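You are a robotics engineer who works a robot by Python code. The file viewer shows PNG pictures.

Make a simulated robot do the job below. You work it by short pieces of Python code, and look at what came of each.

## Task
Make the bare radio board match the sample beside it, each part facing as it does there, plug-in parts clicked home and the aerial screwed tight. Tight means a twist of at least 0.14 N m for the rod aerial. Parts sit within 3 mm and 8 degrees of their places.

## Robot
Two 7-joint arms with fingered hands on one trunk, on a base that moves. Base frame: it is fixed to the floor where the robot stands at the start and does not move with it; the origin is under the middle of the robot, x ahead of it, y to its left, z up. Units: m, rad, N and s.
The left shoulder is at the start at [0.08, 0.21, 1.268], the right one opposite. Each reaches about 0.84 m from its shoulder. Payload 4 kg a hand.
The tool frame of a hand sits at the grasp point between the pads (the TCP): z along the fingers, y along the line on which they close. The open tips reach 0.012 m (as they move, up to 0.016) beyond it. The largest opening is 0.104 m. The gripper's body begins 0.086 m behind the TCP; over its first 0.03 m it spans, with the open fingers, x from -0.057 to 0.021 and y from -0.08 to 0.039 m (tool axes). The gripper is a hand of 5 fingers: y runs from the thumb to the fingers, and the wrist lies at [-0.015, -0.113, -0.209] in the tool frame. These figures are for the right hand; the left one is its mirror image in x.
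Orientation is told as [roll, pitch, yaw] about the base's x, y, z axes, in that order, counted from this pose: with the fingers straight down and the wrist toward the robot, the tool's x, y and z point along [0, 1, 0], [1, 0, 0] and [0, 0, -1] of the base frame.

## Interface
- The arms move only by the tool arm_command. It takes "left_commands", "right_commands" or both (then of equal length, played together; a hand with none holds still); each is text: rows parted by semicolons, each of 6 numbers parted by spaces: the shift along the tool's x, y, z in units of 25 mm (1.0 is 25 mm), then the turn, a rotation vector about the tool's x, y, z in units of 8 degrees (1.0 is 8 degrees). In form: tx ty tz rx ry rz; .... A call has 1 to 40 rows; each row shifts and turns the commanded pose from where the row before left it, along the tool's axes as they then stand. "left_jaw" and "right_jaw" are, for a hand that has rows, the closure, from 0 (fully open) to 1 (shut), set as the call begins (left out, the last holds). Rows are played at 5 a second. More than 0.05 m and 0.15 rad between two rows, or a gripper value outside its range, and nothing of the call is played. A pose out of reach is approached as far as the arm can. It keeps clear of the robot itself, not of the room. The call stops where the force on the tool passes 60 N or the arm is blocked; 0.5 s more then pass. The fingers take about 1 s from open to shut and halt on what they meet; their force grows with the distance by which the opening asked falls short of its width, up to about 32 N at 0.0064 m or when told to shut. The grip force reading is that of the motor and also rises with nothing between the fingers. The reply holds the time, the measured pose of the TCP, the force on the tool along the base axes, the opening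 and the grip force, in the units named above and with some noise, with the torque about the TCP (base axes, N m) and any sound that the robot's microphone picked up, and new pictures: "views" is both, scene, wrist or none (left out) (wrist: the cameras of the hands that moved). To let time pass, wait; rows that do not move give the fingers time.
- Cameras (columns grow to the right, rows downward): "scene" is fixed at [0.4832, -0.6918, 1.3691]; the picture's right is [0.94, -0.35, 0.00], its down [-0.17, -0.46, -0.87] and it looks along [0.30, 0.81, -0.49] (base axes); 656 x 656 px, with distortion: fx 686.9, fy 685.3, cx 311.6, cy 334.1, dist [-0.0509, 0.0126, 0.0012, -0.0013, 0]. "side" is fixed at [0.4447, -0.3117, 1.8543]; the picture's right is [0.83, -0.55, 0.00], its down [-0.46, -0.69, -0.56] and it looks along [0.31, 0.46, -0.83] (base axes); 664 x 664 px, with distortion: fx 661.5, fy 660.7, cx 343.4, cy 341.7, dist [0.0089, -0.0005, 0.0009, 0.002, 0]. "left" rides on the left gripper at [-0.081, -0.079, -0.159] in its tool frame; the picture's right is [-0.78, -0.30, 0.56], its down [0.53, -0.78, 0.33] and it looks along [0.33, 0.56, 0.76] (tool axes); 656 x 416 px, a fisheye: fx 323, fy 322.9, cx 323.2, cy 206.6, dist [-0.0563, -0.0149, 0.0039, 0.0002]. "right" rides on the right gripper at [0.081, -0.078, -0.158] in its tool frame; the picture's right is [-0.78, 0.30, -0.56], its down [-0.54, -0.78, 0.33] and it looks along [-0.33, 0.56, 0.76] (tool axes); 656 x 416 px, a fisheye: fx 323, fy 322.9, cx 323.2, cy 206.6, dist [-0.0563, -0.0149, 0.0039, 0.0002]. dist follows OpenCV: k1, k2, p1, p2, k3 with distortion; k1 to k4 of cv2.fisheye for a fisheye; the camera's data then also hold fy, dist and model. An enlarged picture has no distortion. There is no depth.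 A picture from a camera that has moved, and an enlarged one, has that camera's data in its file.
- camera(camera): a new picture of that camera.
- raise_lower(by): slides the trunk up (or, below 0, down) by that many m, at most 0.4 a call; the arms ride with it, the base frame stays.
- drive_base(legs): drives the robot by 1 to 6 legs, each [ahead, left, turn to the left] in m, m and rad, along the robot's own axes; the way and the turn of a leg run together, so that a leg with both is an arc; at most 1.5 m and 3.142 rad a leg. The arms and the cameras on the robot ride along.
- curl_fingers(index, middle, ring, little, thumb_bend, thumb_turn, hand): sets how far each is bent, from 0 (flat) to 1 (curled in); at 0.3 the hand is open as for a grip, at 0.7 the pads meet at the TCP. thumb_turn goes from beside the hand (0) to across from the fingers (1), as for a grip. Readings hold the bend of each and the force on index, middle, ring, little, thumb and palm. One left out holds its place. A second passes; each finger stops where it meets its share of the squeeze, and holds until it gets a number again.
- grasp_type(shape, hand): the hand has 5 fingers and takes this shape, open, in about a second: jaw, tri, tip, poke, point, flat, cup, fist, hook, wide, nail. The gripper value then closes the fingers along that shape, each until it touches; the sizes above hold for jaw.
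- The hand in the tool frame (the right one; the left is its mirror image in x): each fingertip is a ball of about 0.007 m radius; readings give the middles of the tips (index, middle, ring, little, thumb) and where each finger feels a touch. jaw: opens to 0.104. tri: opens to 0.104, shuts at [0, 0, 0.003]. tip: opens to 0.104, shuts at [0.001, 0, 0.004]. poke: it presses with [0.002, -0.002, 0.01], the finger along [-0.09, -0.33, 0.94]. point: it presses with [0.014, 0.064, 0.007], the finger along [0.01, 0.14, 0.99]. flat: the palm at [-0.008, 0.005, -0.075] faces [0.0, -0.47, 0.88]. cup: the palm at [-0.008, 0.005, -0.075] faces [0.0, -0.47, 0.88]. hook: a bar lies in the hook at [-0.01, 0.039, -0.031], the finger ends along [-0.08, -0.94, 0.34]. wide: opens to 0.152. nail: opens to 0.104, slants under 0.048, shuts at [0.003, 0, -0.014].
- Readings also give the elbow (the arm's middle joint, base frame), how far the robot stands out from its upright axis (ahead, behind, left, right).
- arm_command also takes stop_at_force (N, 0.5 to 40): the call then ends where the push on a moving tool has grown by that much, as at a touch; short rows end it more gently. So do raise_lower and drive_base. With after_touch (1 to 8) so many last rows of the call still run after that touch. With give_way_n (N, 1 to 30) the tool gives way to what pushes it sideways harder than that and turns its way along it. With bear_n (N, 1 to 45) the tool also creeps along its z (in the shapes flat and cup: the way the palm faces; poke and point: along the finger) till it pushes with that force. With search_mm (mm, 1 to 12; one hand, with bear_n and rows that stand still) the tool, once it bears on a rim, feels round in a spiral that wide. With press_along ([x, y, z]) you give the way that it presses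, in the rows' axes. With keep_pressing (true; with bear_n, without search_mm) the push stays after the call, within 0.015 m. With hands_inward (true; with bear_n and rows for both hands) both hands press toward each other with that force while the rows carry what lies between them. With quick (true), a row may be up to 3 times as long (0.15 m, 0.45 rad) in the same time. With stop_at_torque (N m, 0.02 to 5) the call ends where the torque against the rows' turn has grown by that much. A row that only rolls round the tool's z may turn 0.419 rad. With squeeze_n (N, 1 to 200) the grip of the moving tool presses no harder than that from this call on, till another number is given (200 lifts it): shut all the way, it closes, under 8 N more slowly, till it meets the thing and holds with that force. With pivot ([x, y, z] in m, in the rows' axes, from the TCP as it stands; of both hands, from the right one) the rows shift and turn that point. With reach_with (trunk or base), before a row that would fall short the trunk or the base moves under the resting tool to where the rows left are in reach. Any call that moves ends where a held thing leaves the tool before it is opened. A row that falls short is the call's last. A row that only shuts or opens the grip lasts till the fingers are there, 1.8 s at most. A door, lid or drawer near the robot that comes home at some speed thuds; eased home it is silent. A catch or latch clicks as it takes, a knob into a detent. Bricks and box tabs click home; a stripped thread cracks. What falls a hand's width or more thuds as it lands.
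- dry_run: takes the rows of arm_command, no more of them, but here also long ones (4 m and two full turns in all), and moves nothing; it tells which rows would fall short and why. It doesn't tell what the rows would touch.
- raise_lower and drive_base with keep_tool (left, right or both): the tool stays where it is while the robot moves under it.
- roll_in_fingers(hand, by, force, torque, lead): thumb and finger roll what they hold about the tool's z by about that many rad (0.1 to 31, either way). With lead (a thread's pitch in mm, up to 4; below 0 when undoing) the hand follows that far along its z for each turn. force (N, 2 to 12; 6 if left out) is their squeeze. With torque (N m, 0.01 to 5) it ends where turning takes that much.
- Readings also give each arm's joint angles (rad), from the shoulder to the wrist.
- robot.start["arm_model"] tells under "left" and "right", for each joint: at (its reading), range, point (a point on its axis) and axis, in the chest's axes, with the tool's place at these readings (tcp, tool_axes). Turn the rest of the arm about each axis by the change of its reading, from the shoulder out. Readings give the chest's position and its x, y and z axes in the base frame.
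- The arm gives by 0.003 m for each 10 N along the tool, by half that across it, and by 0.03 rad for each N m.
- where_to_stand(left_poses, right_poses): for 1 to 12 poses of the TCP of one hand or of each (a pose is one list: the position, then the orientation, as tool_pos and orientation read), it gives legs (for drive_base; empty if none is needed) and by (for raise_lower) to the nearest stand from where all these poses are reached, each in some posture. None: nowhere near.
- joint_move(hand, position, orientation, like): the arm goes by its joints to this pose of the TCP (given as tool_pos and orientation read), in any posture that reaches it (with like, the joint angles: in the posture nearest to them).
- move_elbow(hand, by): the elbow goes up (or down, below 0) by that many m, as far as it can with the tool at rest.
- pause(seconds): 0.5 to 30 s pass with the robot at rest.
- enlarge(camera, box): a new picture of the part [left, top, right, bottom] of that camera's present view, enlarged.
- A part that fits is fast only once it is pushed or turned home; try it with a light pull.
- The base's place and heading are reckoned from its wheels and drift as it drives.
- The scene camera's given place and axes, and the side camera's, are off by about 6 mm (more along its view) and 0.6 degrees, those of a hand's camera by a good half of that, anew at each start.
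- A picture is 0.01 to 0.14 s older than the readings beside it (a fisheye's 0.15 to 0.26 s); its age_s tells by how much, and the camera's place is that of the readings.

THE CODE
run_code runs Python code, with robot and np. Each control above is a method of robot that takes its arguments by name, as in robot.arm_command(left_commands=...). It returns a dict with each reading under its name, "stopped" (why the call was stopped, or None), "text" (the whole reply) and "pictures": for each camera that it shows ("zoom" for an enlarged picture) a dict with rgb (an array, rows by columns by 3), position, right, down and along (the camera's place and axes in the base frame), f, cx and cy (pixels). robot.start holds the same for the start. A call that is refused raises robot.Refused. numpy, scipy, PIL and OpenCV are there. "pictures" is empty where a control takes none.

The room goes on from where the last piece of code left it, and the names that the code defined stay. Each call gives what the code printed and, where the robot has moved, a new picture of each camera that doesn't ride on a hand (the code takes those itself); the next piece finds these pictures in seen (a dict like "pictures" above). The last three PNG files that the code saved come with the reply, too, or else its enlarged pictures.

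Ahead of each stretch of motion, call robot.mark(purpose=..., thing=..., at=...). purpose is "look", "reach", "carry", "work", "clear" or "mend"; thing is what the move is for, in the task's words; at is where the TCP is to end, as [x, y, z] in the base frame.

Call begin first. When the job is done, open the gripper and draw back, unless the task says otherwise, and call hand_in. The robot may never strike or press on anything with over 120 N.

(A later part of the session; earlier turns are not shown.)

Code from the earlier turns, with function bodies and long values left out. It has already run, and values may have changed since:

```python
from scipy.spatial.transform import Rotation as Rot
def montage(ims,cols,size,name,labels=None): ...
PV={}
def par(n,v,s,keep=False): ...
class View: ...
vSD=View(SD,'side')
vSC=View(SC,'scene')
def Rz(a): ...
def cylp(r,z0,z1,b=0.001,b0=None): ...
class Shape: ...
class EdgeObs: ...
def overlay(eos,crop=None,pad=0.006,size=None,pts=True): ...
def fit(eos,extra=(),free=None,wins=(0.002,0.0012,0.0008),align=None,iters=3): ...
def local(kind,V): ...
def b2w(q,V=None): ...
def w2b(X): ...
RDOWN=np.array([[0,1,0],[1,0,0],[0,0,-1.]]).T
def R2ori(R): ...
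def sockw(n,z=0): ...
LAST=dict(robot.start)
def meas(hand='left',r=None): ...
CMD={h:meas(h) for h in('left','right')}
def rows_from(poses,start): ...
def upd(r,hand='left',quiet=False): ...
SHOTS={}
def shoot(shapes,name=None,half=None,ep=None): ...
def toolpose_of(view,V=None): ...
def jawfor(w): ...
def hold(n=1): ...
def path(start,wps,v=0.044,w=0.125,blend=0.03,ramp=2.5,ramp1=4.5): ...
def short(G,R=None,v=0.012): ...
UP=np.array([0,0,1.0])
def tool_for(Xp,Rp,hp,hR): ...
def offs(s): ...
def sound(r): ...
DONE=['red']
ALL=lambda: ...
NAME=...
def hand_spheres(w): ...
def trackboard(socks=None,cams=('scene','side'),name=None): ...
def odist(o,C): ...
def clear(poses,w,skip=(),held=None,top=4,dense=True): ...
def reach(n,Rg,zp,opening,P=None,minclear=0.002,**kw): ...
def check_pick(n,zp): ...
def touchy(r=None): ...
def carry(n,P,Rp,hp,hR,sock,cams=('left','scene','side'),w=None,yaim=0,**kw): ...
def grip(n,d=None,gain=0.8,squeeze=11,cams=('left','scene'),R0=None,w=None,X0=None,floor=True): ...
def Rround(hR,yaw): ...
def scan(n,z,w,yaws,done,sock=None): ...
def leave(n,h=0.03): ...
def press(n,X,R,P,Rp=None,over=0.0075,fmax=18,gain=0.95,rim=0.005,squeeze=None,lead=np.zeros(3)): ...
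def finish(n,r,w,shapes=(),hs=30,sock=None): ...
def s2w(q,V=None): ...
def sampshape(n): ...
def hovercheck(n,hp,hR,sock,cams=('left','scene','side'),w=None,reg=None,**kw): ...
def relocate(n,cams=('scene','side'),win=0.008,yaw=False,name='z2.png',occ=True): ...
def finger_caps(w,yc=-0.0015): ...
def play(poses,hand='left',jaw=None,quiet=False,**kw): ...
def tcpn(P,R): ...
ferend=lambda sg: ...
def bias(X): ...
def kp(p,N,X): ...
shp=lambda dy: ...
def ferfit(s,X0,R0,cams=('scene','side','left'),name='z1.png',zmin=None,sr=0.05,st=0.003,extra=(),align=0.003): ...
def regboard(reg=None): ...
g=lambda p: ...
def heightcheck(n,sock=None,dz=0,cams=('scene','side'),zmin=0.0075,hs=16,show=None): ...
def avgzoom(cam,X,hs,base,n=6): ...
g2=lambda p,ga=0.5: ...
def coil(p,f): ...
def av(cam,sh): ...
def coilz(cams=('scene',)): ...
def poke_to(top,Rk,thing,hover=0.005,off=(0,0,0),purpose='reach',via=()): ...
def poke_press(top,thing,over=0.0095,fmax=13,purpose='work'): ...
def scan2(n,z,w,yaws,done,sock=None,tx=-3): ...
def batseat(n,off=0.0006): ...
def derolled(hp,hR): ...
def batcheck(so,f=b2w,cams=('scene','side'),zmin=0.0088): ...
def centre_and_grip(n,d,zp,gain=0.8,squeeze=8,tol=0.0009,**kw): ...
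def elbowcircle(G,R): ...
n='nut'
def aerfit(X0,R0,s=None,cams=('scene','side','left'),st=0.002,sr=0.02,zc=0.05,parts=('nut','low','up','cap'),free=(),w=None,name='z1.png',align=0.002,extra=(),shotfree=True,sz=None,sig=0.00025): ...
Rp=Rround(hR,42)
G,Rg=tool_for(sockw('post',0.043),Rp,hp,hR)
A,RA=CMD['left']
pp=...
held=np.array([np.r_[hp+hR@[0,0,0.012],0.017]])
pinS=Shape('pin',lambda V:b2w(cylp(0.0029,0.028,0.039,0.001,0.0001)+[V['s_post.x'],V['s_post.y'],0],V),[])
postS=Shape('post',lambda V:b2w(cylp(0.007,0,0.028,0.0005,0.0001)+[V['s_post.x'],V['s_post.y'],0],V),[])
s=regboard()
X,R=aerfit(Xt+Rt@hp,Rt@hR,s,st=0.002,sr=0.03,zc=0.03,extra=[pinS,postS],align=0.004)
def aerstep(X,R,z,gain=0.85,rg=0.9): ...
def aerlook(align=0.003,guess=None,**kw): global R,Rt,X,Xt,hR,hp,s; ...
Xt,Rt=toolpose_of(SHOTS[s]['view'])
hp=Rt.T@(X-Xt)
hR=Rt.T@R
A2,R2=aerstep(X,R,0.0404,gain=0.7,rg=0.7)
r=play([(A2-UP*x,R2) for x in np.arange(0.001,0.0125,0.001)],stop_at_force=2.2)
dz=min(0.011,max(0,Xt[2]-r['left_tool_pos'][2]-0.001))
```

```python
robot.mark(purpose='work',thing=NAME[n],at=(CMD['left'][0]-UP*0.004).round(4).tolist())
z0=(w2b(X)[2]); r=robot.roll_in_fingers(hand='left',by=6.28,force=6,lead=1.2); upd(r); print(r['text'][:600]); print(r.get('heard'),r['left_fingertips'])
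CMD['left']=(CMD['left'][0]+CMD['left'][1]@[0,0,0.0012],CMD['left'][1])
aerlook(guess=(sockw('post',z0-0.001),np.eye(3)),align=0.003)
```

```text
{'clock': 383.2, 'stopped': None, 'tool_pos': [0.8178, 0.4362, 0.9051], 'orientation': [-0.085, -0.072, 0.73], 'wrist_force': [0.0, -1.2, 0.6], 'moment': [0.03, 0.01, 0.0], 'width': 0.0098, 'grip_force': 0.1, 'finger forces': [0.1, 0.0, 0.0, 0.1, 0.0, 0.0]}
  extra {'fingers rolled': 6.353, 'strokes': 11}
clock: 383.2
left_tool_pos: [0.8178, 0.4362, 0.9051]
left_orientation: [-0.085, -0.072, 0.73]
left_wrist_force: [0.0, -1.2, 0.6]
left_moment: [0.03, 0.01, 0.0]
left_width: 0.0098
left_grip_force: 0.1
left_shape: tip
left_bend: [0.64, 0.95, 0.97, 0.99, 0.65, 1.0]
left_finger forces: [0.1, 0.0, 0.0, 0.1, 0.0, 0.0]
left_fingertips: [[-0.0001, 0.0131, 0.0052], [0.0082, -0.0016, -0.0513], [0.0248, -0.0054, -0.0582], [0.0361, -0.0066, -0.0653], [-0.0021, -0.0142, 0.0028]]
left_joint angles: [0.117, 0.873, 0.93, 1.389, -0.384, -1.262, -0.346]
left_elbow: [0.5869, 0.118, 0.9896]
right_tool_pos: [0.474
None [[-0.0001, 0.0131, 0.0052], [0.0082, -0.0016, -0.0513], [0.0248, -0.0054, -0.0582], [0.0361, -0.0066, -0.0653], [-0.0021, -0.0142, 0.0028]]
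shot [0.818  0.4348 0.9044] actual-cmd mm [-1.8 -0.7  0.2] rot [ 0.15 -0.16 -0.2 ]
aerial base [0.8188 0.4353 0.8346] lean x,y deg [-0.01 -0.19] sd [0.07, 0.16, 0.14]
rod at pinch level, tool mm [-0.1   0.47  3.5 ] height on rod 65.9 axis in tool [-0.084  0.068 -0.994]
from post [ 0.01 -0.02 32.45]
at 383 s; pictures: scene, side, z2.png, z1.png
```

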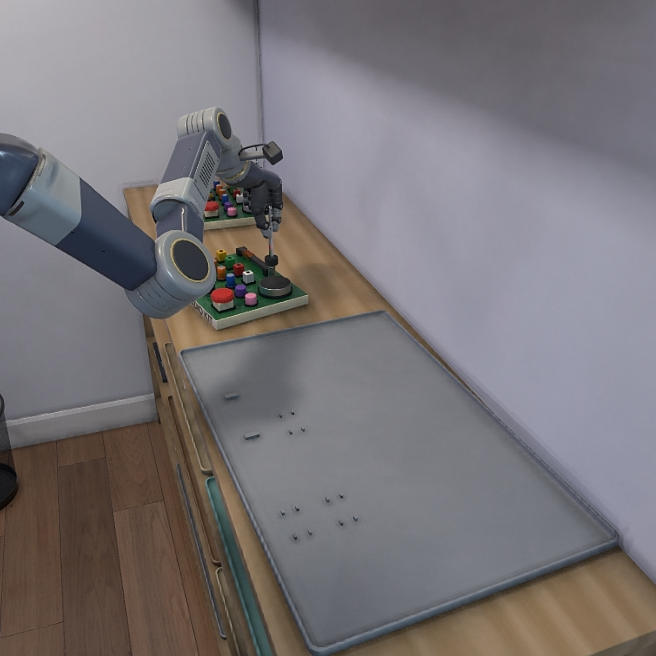

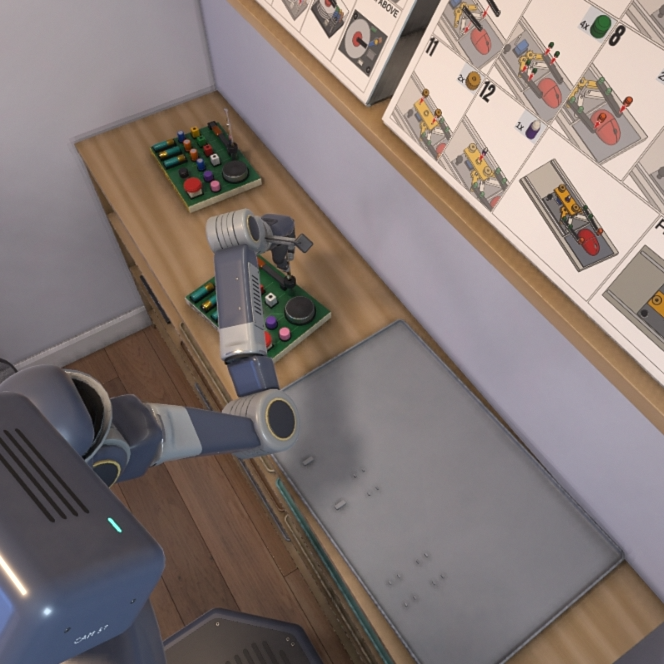

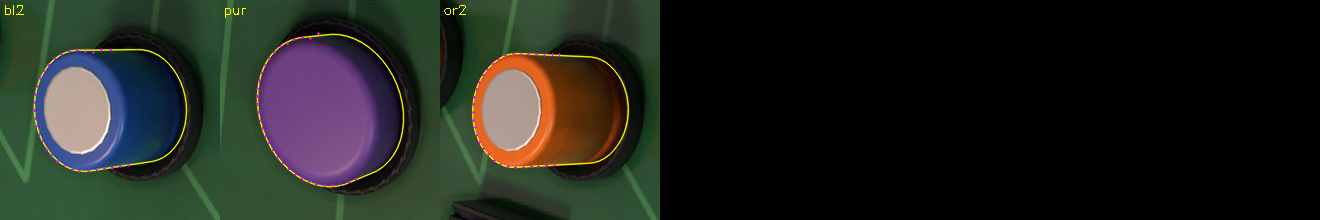

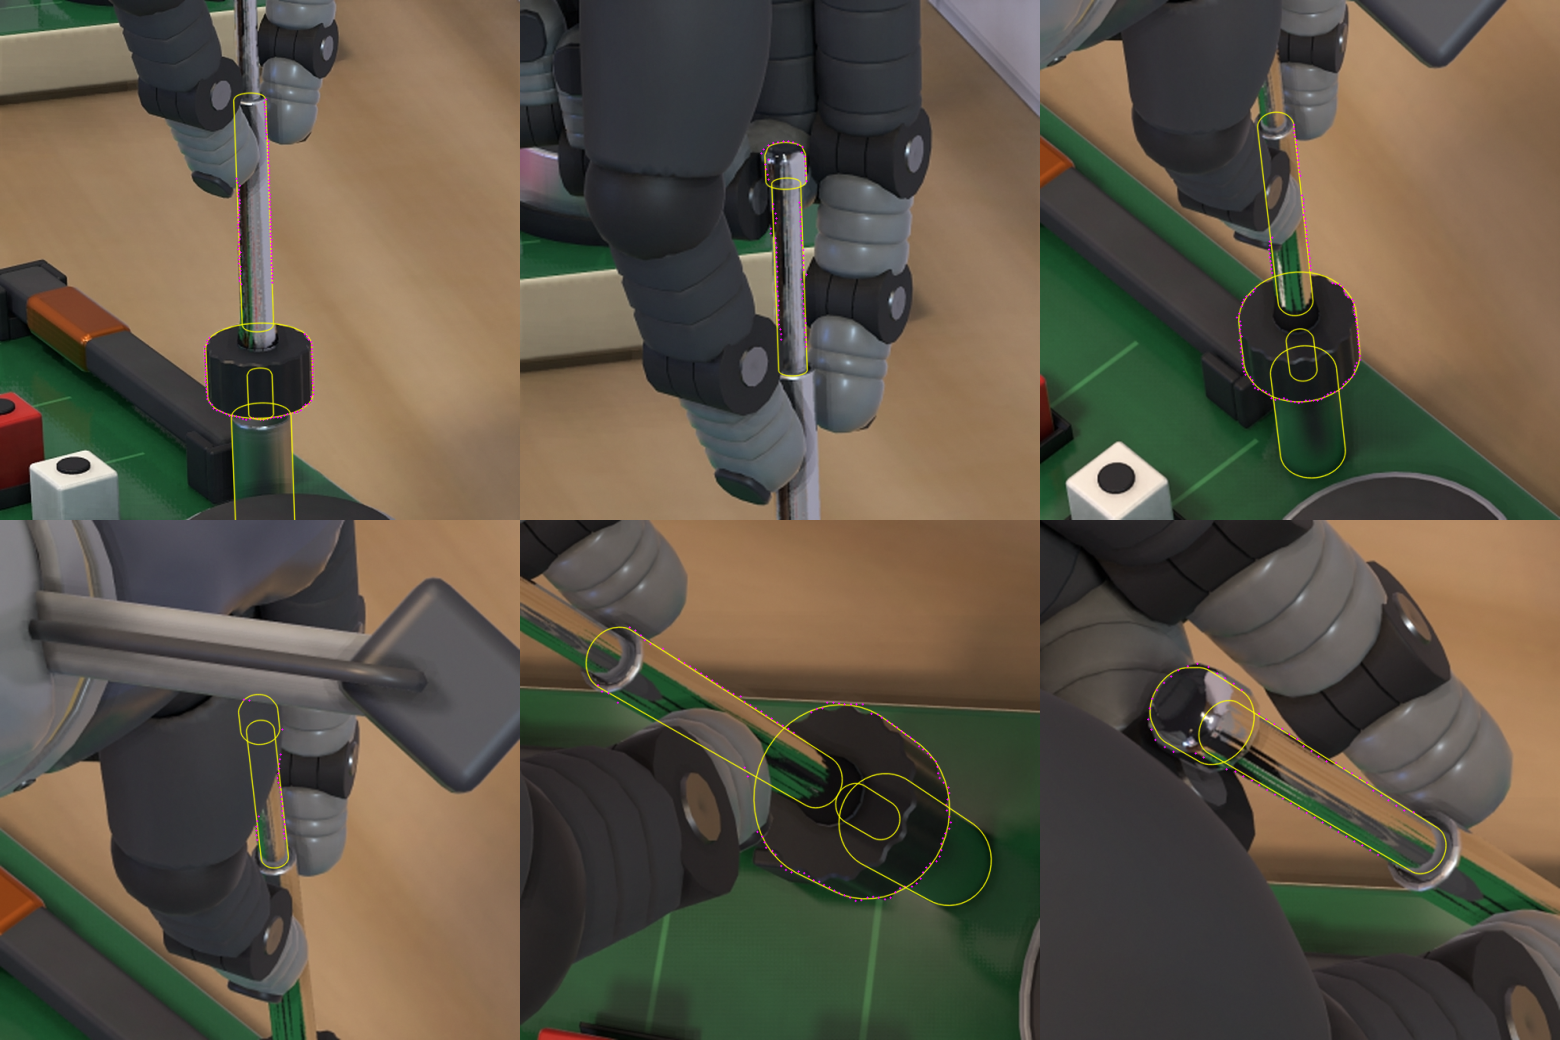

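```python
print([k for k in r.keys()][-8:], r['text'][-500:])
TH=24; PINT=np.array([-0.0004,-0.0008,0.0036])
def nutpose(psi,z,b=np.zeros(3)):
    R=Rz(np.radians(psi))@RDOWN@Rot.from_euler('x',-2,degrees=True).as_matrix(); R=R@Rot.from_euler('y',-TH,degrees=True).as_matrix()
    return sockw('post',z)-R@PINT-b,R
G,Rg=nutpose(40,0.0395); print(Rg.T@UP,Rg[:,1])
keep=list(DONE); 
for psi in range(-40,181,20): 
    G,Rg=nutpose(psi,0.035); print(psi,clear([(G,Rg)],0.040,skip=['nut'],top=4))
for hi in(130,145,160,175):
    ps=[nutpose(42,0.09)]+[nutpose(p,0.0395) for p in list(np.linspace(42,hi,6))+list(np.arange(hi-10,-50,-10))]
    rr=robot.dry_run(left_commands=rows_from(ps,CMD['left'])); print(hi,[round(p) for p in list(np.linspace(42,hi,6))+list(np.arange(hi-10,-50,-10))],rr['text'][:600].split('left fingertips')[0])
```

```text
['trunk travel left (down, up)', 'robot x, y, heading', 'stands out', 'chest position', 'chest axes', 'fingers rolled', 'strokes', 'pictures'] 0589, 0.0035], [-0.0276, 0.0594, -0.0006], [-0.0431, 0.0577, -0.0188], [0.0002, -0.0588, 0.0016]]
right_joint angles: [1.096, -0.349, 0.36, 1.885, 0.752, -1.375, -1.335]
right_elbow: [0.3126, -0.1995, 0.916]
trunk travel left (down, up): [-0.567, 0.273]
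robot x, y, heading: [0.2835, -0.1036, -0.002]
stands out: [0.567, 0.27, 0.599, 0.467]
chest position: [0.287, -0.0994, 1.1911]
chest axes: [[1.0, -0.0008, -0.0017], [0.0008, 1.0, -0.0004], [0.0017, 0.0004, 1.0]]
fingers rolled: 6.353
strokes: 11
[-0.4065  0.0349 -0.913 ] [0.7656 0.6424 0.0349]
-40 post 11.7, pin 14.7, f2 15.4, fer 16.0
-20 post 11.7, wht 12.2, pin 14.7, f2 18.5
0 wht 9.7, post 11.7, pin 14.7, f2 22.1
20 wht 10.4, post 11.7, pin 14.7, spk 16.5
40 spk 11.4, post 11.7, pin 14.7, wht 15.9
60 spk 9.5, post 11.7, fer 14.6, pin 14.7
80 spk 9.4, post 11.7, fer 13.4, f2 14.4
100 spk 9.4, post 11.7, fer 13.4, f2 14.4
120 spk 11.0, post 11.7, fer 14.1, f2 14.5
140 post 11.7, pin 14.7, spk 15.7, f2 16.8
160 post 11.7, wht 12.3, pin 14.7, f2 20.0
180 wall 7.0, wht 9.9, post 11.7, pin 14.7
130 [42, 60, 77, 95, 112, 130, 120, 110, 100, 90, 80, 70, 60, 50, 40, 30, 20, 10, 0, -10, -20, -30, -40] left hand would fall short: row 22, 23, 24 (row 22: joint 4 at its end (1 is at the shoulder); short by 0.003 m and 0.087 rad; no clear posture reaches the last pose from here; it does with the base 0.071 m ahead and 0.071 to the left and the trunk moved by -0.15; it does with the tool turned by [0.401, -0.332, 0.017] rad about the base axes; with reach_with the robot looks for a place from which the rows are in reach)

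145 [42, 63, 83, 104, 124, 145, 135, 125, 115, 105, 95, 85, 75, 65, 55, 45, 35, 25, 15, 5, -5, -15, -25, -35, -45] left hand would fall short: row 24, 25, 26 (row 24: joint 4 at its end (1 is at the shoulder); short by 0.003 m and 0.175 rad; no clear posture reaches the last pose from here; it does with the base 0.071 m ahead and 0.071 to the left and the trunk moved by -0.15; with reach_with the robot looks for a place from which the rows are in reach)

160 [42, 66, 89, 113, 136, 160, 150, 140, 130, 120, 110, 100, 90, 80, 70, 60, 50, 40, 30, 20, 10, 0, -10, -20, -30, -40] left hand would fall short: row 25, 26, 27 (row 25: joint 4 at its end (1 is at the shoulder); short by 0.002 m and 0.087 rad; no clear posture reaches the last pose from here; it does with the base 0.071 m ahead and 0.071 to the left and the trunk moved by -0.15; it does with the tool turned by [0.401, -0.332, 0.017] rad about the base axes; with reach_with the robot looks for a place from which the rows are in reach)

175 [42, 69, 95, 122, 148, 175, 165, 155, 145, 135, 125, 115, 105, 95, 85, 75, 65, 55, 45, 35, 25, 15, 5, -5, -15, -25, -35, -45] left hand would fall short: row 7, 8, 27, 28, 29 (row 7: joint 4 at its end (1 is at the shoulder); short by 0.003 m and 0.157 rad; no clear posture reaches the last pose from here; it does with the base 0.071 m ahead and 0.071 to the left and the trunk moved by -0.15; with reach_with the robot looks for a place from which the rows are in reach)
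at 383 s; pictures: scene, side
```

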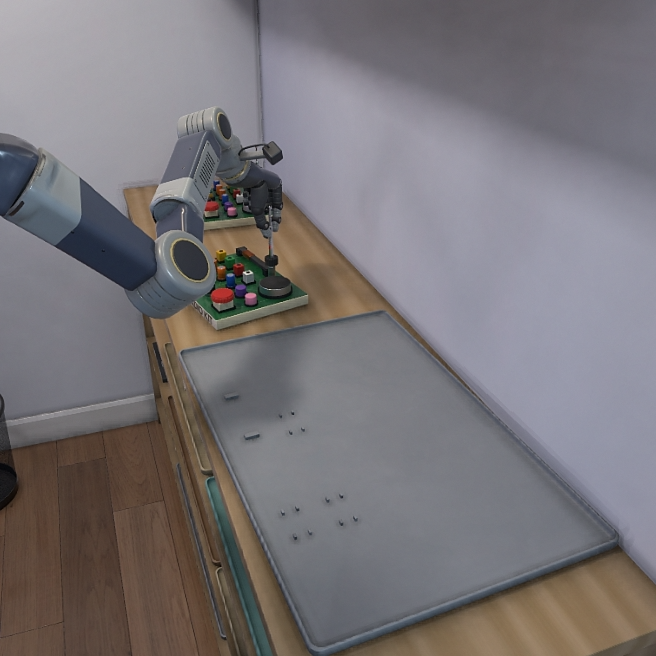

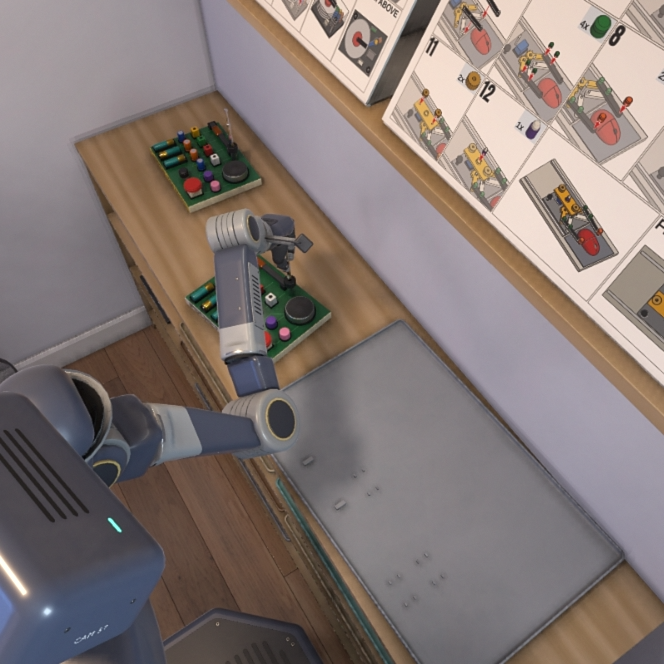

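```python
def nutpose(psi,z,b=np.zeros(3),th=TH,tx=-2):
    R=Rz(np.radians(psi))@RDOWN@Rot.from_euler('x',tx,degrees=True).as_matrix()@Rot.from_euler('y',-th,degrees=True).as_matrix()
    return sockw('post',z)-R@PINT-b,R
def prof(total,step,r0=2.0,r1=2.5):
    for N in range(1,100):
        k=np.arange(N)+0.5; sp=np.minimum(1,np.minimum(k/r0,(N-k)/r1))
        if sp.sum()*step>=abs(total): return np.cumsum(sp)/sp.sum()
ss=lambda x:(lambda y:y*y*(3-2*y))(np.clip(x,0,1))
BN0=np.array([-0.0012,-0.0005,0.0005])
A,RA=CMD['left']; G0,R0_=nutpose(41.8,0.0984,BN0,4.8,-4); print(A-G0,np.degrees(Rot.from_matrix(RA@R0_.T).as_rotvec()))
us=prof(108,7.0); pp=[]
for u in us:
    t=ss(u/0.45); G,Rg=nutpose(41.8+108.2*u,0.0984+(0.0397-0.0984)*ss((u-0.05)/0.95),BN0,4.8+(TH-4.8)*t,-4+2*t); pp.append((G+(A-G0)*(1-t),Rg))
print(len(pp),max(np.degrees(Rot.from_matrix(a[1].T@b[1]).magnitude()) for a,b in zip([CMD['left']]+pp,pp)))
DONE.append('nut'); print(clear(pp[1:],0.038,top=5)); DONE.pop()
rr=robot.dry_run(left_commands=rows_from(pp,CMD['left'])); print(rr['text'][:200])
```

```text
[-0.0002 -0.0012  0.0006] [-0.0514  0.1147  0.1854]
18 7.7673187729399435
rod -1.8, nut 4.5, post 13.4, pin 14.3, wht 18.6
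every row is in reach
left fingertips at the last pose, as now bent (base frame): [[0.808, 0.444, 0.841], [0.806, 0.408, 0.887], [0.8, 0.391, 0.888], [0.795, 0.379, 0.889], [0.831, 0.43, 0.842]]
at 383 s; pictures: scene, side
```

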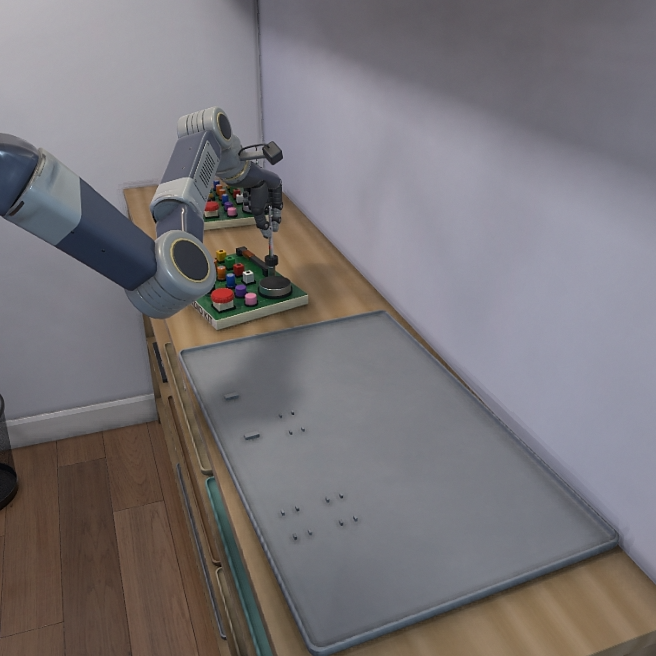

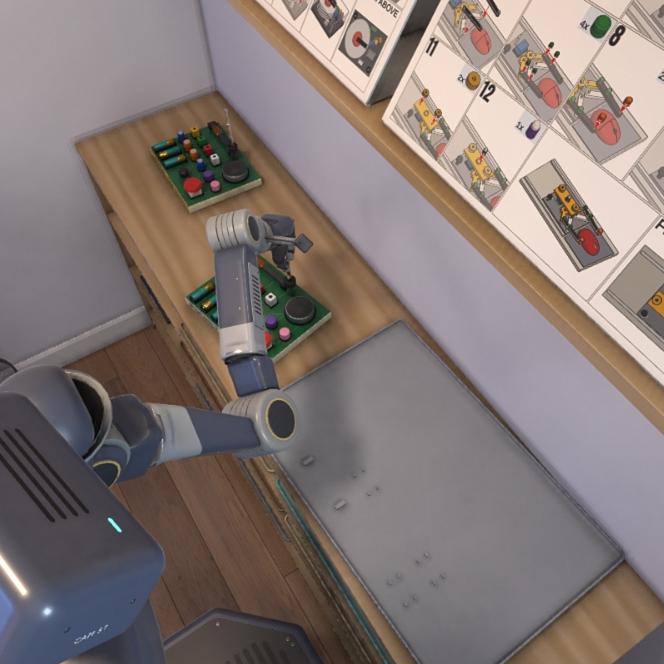

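```python
pp=[]; us=prof(108,6.6,3.5,2.5); N=len(us)
for i,u in enumerate(us):
    t=ss((i+1.6)/8.0); G,Rg=nutpose(41.8+108.2*u,0.0984+(0.0397-0.0984)*ss((u-0.05)/0.95),BN0,4.8+(TH-4.8)*t,-4+2*t); pp.append((G+(A-G0)*(1-t),Rg))
print(len(pp),max(np.degrees(Rot.from_matrix(a[1].T@b[1]).magnitude()) for a,b in zip([CMD['left']]+pp,pp)))
DONE.append('nut'); cl=[clear([p],0.038,top=1) for p in [CMD['left']]+pp]; DONE.pop(); print(cl)
assert all(float(c.split()[1])>1 for c in cl[4:])
rr=robot.dry_run(left_commands=rows_from(pp,CMD['left'])); assert rr['text'].startswith('every row')
robot.mark(purpose='reach',thing=NAME[n],at=pp[-1][0].round(4).tolist())
r=play(pp+pp[-1:],jaw=jawfor(0.038)); sound(r); print(r['left_elbow'],r['left_joint angles'])
def nutlook(z,cams=('scene','side','left'),parts=('nut','low'),reg=True):
    global X,R,s,Xt,Rt
    s=regboard() if reg else shoot([]); X,R=aerfit(sockw('post',z),np.eye(3),s,cams=cams,parts=parts,st=0.0003,sz=0.002,sr=0.003,zc=0.007,extra=[postS],align=0.002,w=max(LAST['left_width'],0.0246))
    Xt,Rt=offs(s); print('nut from post',((w2b(X)-w2b(sockw('post')))*1e3).round(2),'| nut centre minus pinch, tool',((Rt.T@(X+UP*0.007-Xt)-PINT)*1e3).round(1))
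nutlook(0.0324)
```

```text
20 7.120101919671904
['rod -2.5', 'rod -1.3', 'rod 0.4', 'rod 2.3', 'rod 4.2', 'rod 5.8', 'rod 7.1', 'rod 7.7', 'rod 7.6', 'rod 7.6', 'rod 7.5', 'rod 7.5', 'rod 7.5', 'rod 7.5', 'rod 7.5', 'nut 5.7', 'nut 4.6', 'nut 4.5', 'nut 4.6', 'nut 4.7', 'nut 4.7']
{'clock': 387.7, 'stopped': None, 'tool_pos': [0.8173, 0.4338, 0.8454], 'orientation': [-0.423, -0.036, 2.622], 'wrist_force': [-0.3, 0.3, 0.0], 'moment': [0.02, 0.01, 0.01], 'width': 0.0382, 'grip_force': 0.0, 'finger forces': [0.1, 0.0, 0.0, 0.0, 0.0, 0.1]}
  extra {"left joints allow a turn about the tool's z of": [4.887, -0.698]}
  >> []
[0.6282, 0.1129, 1.0492] [0.072, 1.105, 1.038, 0.6, -1.676, -1.478, 2.262]
aerial base [0.819  0.4356 0.8342] lean x,y deg [-0.04 -0.07] sd [0.11, 0.2, 0.14]
rod at pinch level, tool mm [0.4  0.07 3.5 ] height on rod 8.1 axis in tool [-0.408  0.032 -0.912]
shot [0.8186 0.4346 0.8457] actual-cmd mm [0.1 0.  1.2] rot [ 0.07 -0.21 -0.06]
nut from post [ 0.22  0.25 32.08] | nut centre minus pinch, tool [1.2 0.8 0.9]
at 388 s; pictures: scene, side, z2.png, z1.png
```

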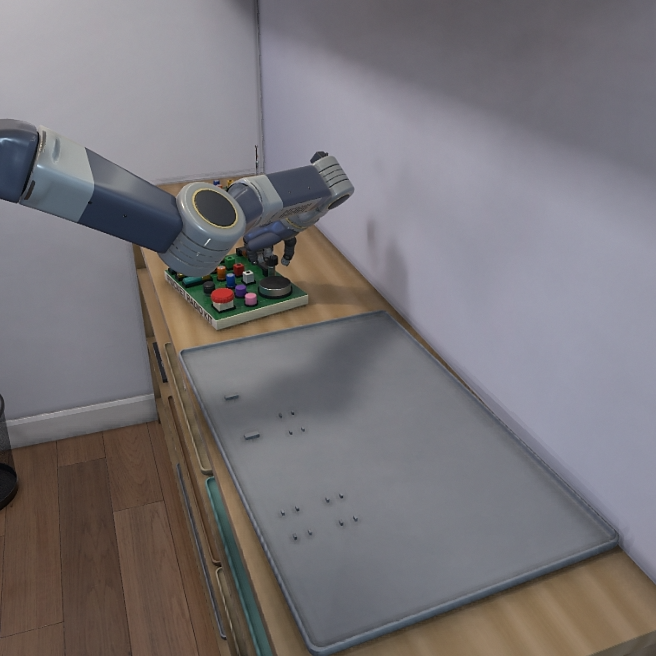

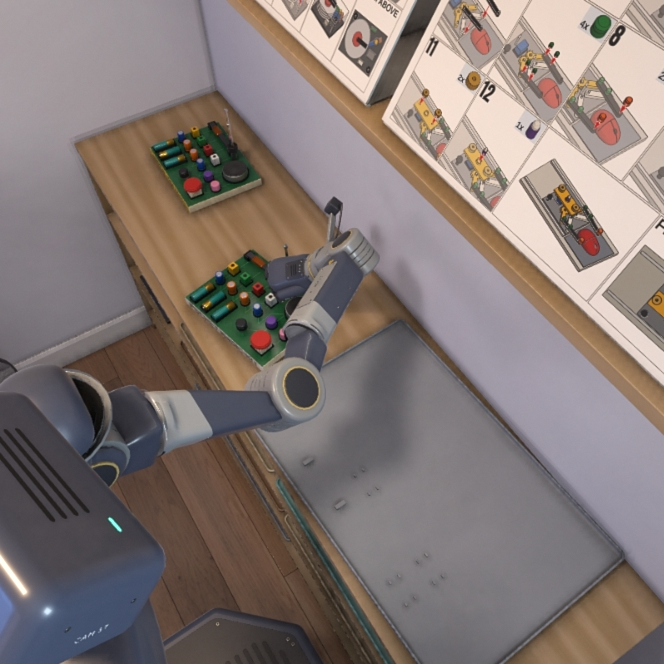

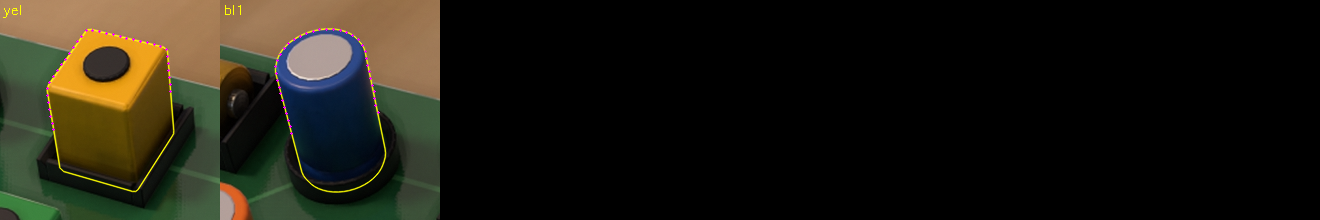

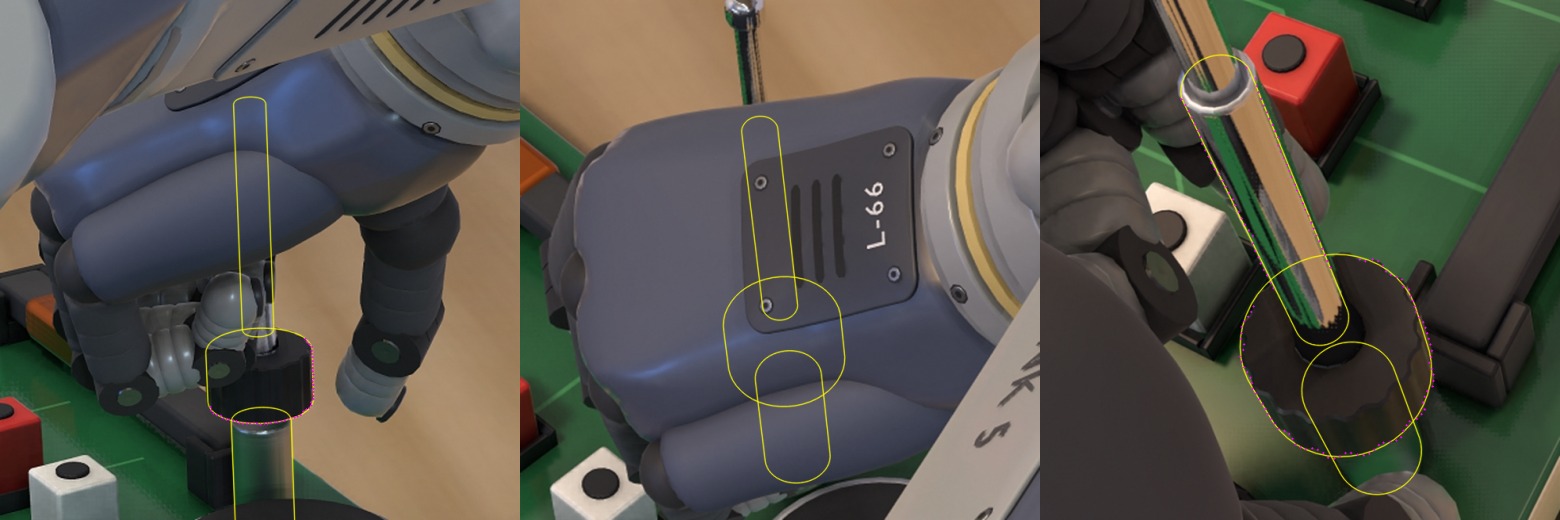

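```python
BN1=np.array([-0.0002,-0.0002,0.0012]); ZN=0.0324
robot.mark(purpose='work',thing=NAME[n],at=nutpose(0,ZN+0.006)[0].round(4).tolist())
r=play([nutpose(150,ZN+0.007,BN1)],jaw=1.0,squeeze_n=10); r=play(hold(),quiet=True) if min(r['left_finger forces'][0],r['left_finger forces'][4])<4 else r; sound(r)
def stroke(p0,p1,z0,dz,b,step=7.5,tq=0.12,r0=2.0,r1=2.5,**kw):
    us=prof(p1-p0,step,r0,r1); pp=[nutpose(p0+(p1-p0)*u,z0-dz*u,b) for u in us]
    r=play(pp,stop_at_torque=tq,**kw); sound(r); return r
r=stroke(150,0,ZN+0.007,0.0015,BN1); print(r['left_elbow'],r['left_fingertips'][0],r['left_fingertips'][4])
trackboard(); nutlook(ZN-0.0005)
```

```text
{'clock': 388.3, 'stopped': None, 'tool_pos': [0.8163, 0.4332, 0.8433], 'orientation': [-0.423, -0.036, 2.62], 'wrist_force': [-0.1, -0.4, 0.0], 'moment': [-0.02, -0.03, 0.0], 'width': 0.0279, 'grip_force': 0.0, 'finger forces': [0.0, 0.0, 0.1, 0.0, 0.0, 0.0]}
  extra {"left joints allow a turn about the tool's z of": [5.061, -0.698]}
  >> []
{'clock': 394.3, 'stopped': None, 'tool_pos': [0.8191, 0.4363, 0.8419], 'orientation': [-0.423, -0.034, 0.006], 'wrist_force': [0.7, 0.4, 1.1], 'moment': [-0.03, -0.01, 0.04], 'width': 0.0201, 'grip_force': 7.4, 'finger forces': [6.4, 0.0, 0.0, 0.0, 6.3, 0.0]}
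  extra {'left_touch': [[-0.0006, 0.0118, 0.004], None, None, None, [-0.0001, -0.0132, 0.0028]], "left joints allow a turn about the tool's z of": [0.175, -2.094]}
  >> []
[0.5726, 0.2607, 1.0351] [-0.0011, 0.0175, 0.0042] [0.0001, -0.0189, 0.0029]
board moved mm/deg [-0.28 -0.07] 0.06
aerial base [0.8187 0.4355 0.8339] lean x,y deg [-0.09  0.11] sd [0.08, 0.11, 0.12]
rod at pinch level, tool mm [ 0.1  -0.08  3.5 ] height on rod 6.2 axis in tool [-0.406  0.033 -0.913]
shot [0.8187 0.4369 0.8434] actual-cmd mm [-1.  -0.4  1.4] rot [-0.11 -0.01  0.28]
nut from post [ 0.2   0.2  31.75] | nut centre minus pinch, tool [ 0.2  0.8 -0.8]
at 394 s; pictures: scene, side, z2.png, z1.png
```

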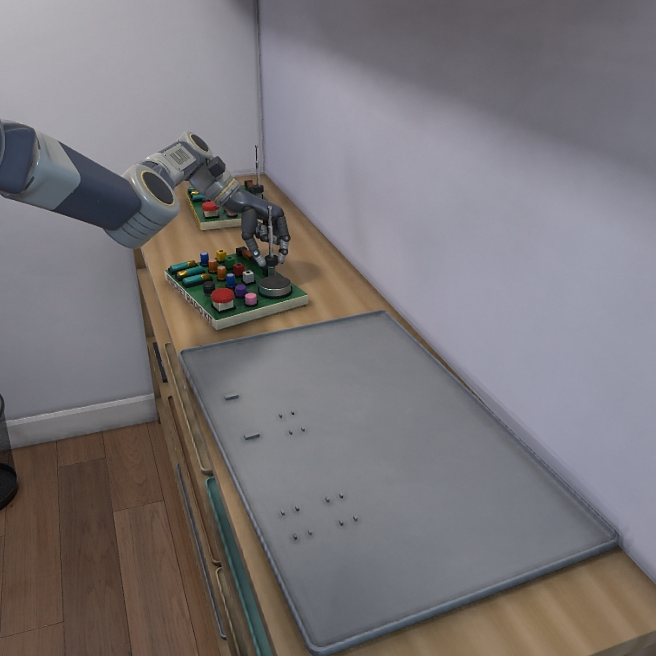

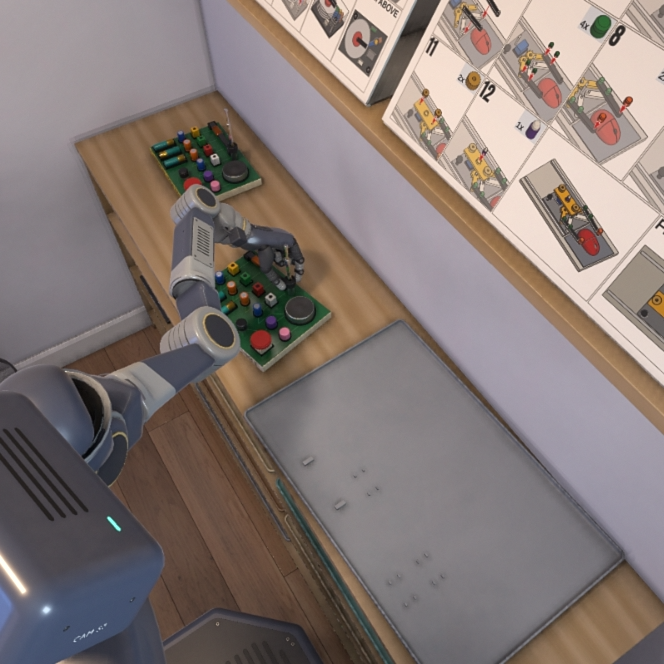

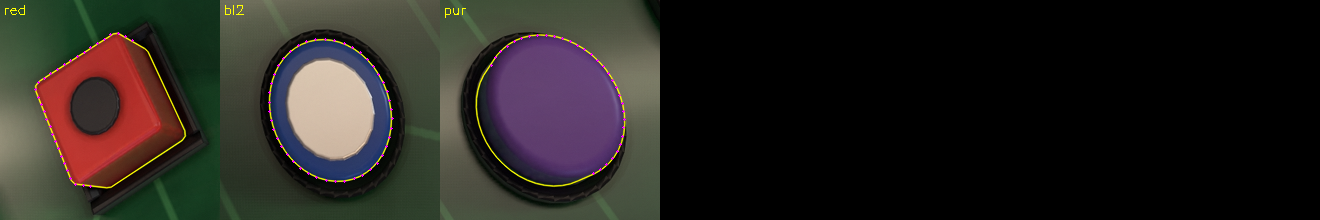

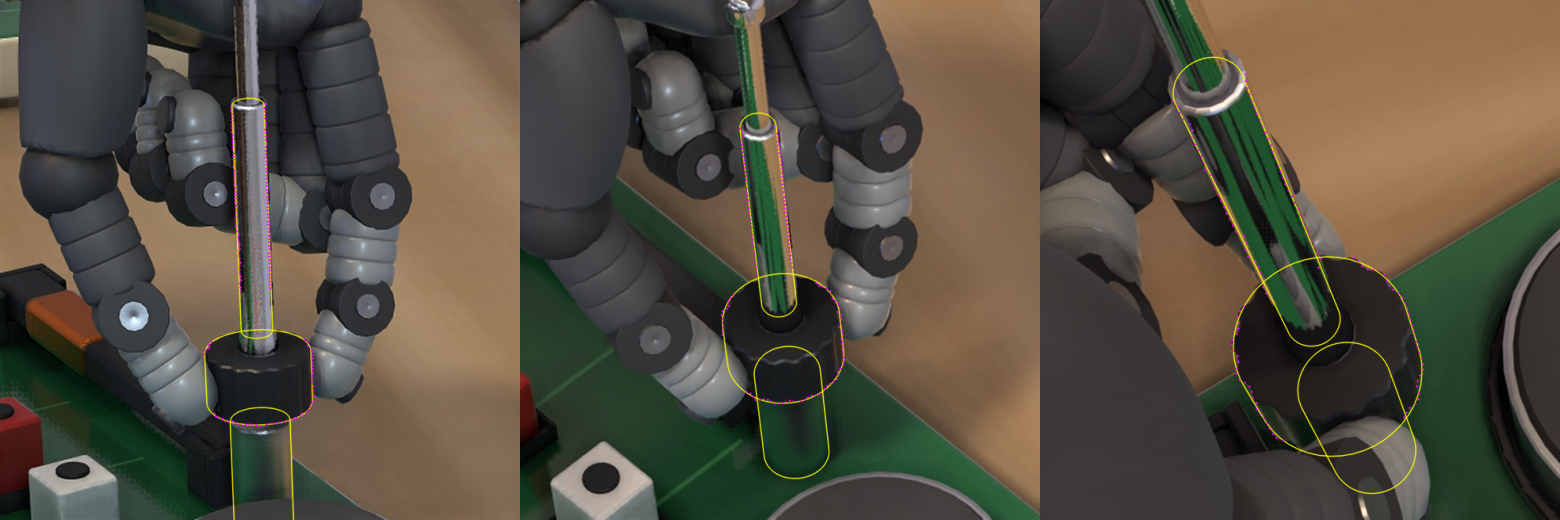

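```python
def nutz(z,show=True):
    par('K.z',0,0.002); par('K.x',0.0002,0.0001); par('K.y',0.0002,0.0001)
    Xt,Rt=meas(); S=hand_spheres(0.0246); C=S[:,:3]@Rt.T+Xt; es=[]
    sh=Shape('nut',lambda V:b2w(local('nut',V)+[V['s_post.x']+V['K.x'],V['s_post.y']+V['K.y'],z+V['K.z']],V),['K.x','K.y','K.z'])
    for cam,base in(('scene',vSC),('side',vSD)):
        p=avgzoom(cam,sockw('post',0.036),16,base.cal(),3); p['rgb']=p['rgb'].round().astype(np.uint8); v=View(p,cam); o=v.pose()[1]
        def keep(p,N,X,o=o):
            d=X-o; L=np.linalg.norm(d,axis=1); d=d/L[:,None]; t=np.minimum((C-o)@d.T,L[None]-0.004)
            return (np.linalg.norm(o+t[...,None]*d[None]-C[:,None],axis=-1)>S[:,3:]).all(0)&(N[:,1]>-0.3)
        es.append(EdgeObs(v,sh,keep=keep,step=0.0006,minG=0.6))
    fit(es,free=['K.x','K.y','K.z'],wins=(0.0012,0.0008,0.0005))
    if show: montage([overlay([e,EdgeObs(e.v,postS)]) for e in es],2,500,'z1.png')
    return z+PV['K.z']
ZN=nutz(0.0317); HZ=[ZN]; print('nut base',ZN)
def cycle(ZN,p1=0,squeeze=10,tq=0.10,p0=150,step=7.8,dz=0.0012):
    psi=np.degrees(np.arctan2(CMD['left'][1][1,1],CMD['left'][1][0,1])); A=CMD['left'][0]; e=A-nutpose(psi,ZN+0.007,BN1)[0]
    us=prof(p0-psi,8.2,2.0,2.0); pp=[(G+e*(1-ss(u*2)),Rg) for u in us for G,Rg in[nutpose(psi+(p0-psi)*u,ZN+0.007,BN1)]]
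    r=play(hold()+pp,jaw=jawfor(0.037),quiet=True); print('back',r['stopped'],r.get('heard'),r['left_wrist_force'],r['left_finger forces'])
    assert not r['stopped']
    r=play(hold(),jaw=1.0,squeeze_n=squeeze,quiet=True); print('grip',r['left_finger forces'],r.get('left_touch'),r['left_wrist_force'],r['left_moment'])
    assert min(r['left_finger forces'][0],r['left_finger forces'][4])>2.5
    return stroke(p0,p1,ZN+0.007,dz,BN1,step=step,tq=tq)
r=cycle(ZN); trackboard(); ZN=nutz(ZN-0.0005); HZ.append(ZN); print(np.array(HZ)*1e3)
```

```text
nut base 0.03172516548087785
back None None [0.7, -0.2, 0.4] [0.0, 0.0, 0.0, 0.1, 0.0, 0.0]
grip [9.0, 0.0, 0.1, 0.0, 8.2, 0.0] [[-0.0011, 0.012, 0.0046], None, None, None, [-0.0011, -0.0127, 0.0036]] [-0.9, 0.1, -1.1] [0.01, 0.01, 0.02]
{'clock': 406.1, 'stopped': None, 'tool_pos': [0.8195, 0.4382, 0.8433], 'orientation': [-0.412, -0.041, 0.001], 'wrist_force': [0.8, 5.7, 0.1], 'moment': [0.04, 0.0, 0.03], 'width': 0.0192, 'grip_force': 10.0, 'finger forces': [9.1, 0.0, 0.0, 0.0, 9.6, 0.0]}
  extra {'left_touch': [[-0.0005, 0.0132, 0.0044], None, None, None, [-0.0003, -0.0132, 0.0033]], "left joints allow a turn about the tool's z of": [0.175, -2.094]}
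  >> []
board moved mm/deg [-0.01 -0.01] 0.0
[31.7252 31.3425]
at 406 s; pictures: scene, side, z1.png
```

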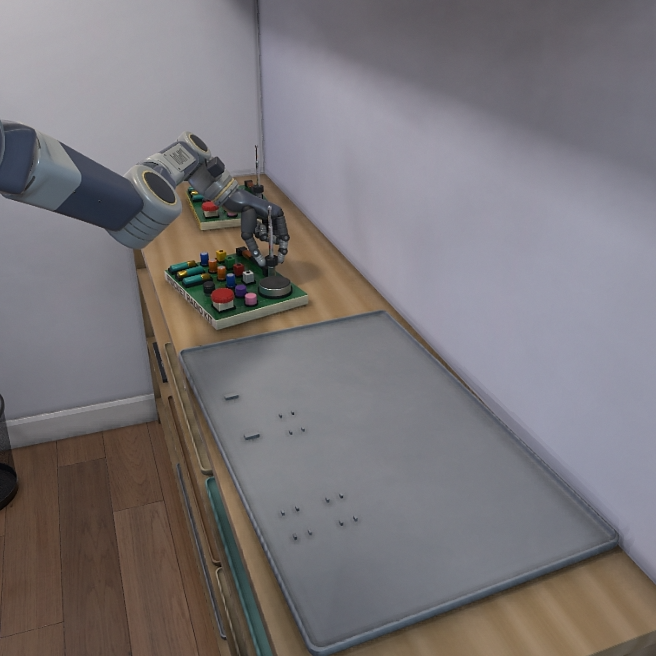

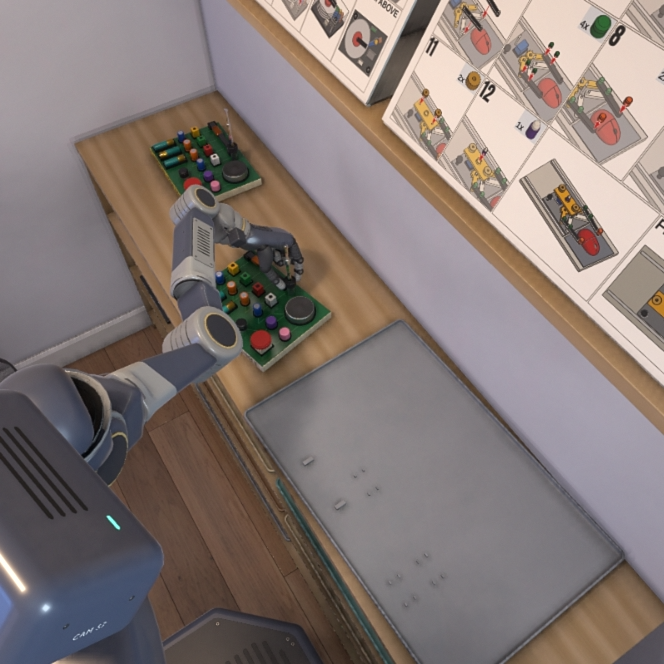

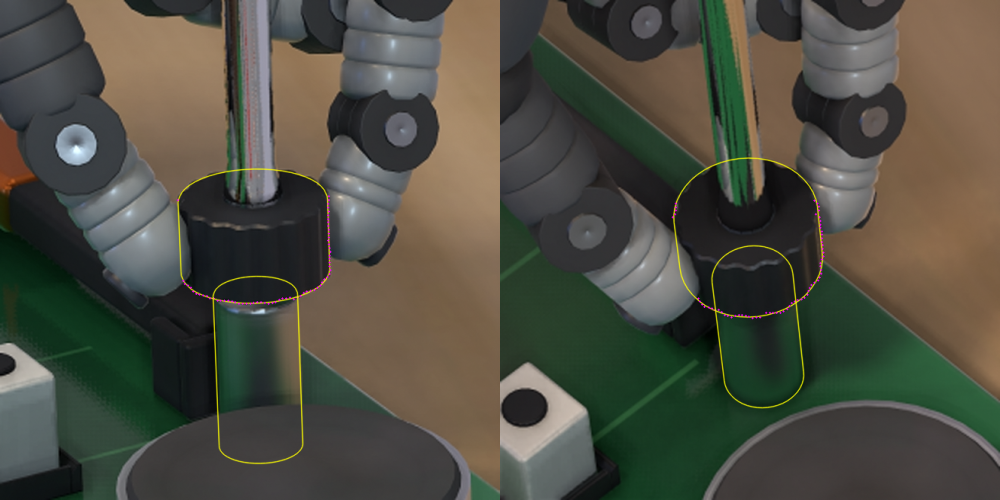

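```python
BN1=np.array([-0.0008,-0.0009,0.0012])
for i in range(3):
    r=cycle(ZN,p1=-5,p0=155,squeeze=9,dz=0.001); trackboard(); ZN=nutz(ZN-0.00044); HZ.append(ZN); print((np.array(HZ)*1e3).round(2))
    if r['stopped'] or r.get('heard') or np.linalg.norm(r['left_wrist_force'])>7.5: break
```

```text
back None None [0.6, -0.7, 0.5] [0.1, 0.0, 0.0, 0.1, 0.0, 0.0]
grip [6.7, 0.1, 0.0, 0.0, 5.5, 0.0] [[0.0006, 0.0117, 0.004], None, None, None, [-0.001, -0.0131, 0.0031]] [-0.4, 0.1, 0.1] [-0.02, -0.02, 0.0]
{'clock': 419.4, 'stopped': None, 'tool_pos': [0.8197, 0.4374, 0.8428], 'orientation': [-0.418, -0.042, -0.089], 'wrist_force': [0.9, 4.6, 0.1], 'moment': [0.01, 0.01, 0.04], 'width': 0.0204, 'grip_force': 9.0, 'finger forces': [8.8, 0.0, 0.1, 0.0, 7.9, 0.0]}
  extra {'left_touch': [[-0.0008, 0.0124, 0.0038], None, None, None, [-0.0014, -0.0126, 0.0032]], "left joints allow a turn about the tool's z of": [0.175, -2.094]}
  >> []
board moved mm/deg [ 0.02 -0.02] -0.01
[31.73 31.34 30.82]
back None None [0.2, 0.4, -0.7] [0.1, 0.1, 0.1, 0.0, 0.0, 0.1]
grip [7.0, 0.0, 0.0, 0.1, 5.6, 0.1] [[-0.0015, 0.0118, 0.0046], None, None, None, [-0.0014, -0.0119, 0.0035]] [-0.6, -0.2, -1.0] [0.0, 0.0, -0.01]
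{'clock': 431.9, 'stopped': None, 'tool_pos': [0.8187, 0.4385, 0.8419], 'orientation': [-0.408, -0.034, -0.078], 'wrist_force': [0.1, 7.5, 1.1], 'moment': [0.02, -0.01, 0.03], 'width': 0.0178, 'grip_force': 9.0, 'finger forces': [8.8, 0.1, 0.0, 0.0, 9.2, 0.0]}
  extra {'left_touch': [[-0.0011, 0.0118, 0.0044], None, None, None, [0.0007, -0.0132, 0.0037]], "left joints allow a turn about the tool's z of": [0.175, -2.094]}
  >> []
board moved mm/deg [ 0.03 -0.02] -0.01
[31.73 31.34 30.82 30.37]
at 432 s; pictures: scene, side, z1.png
```

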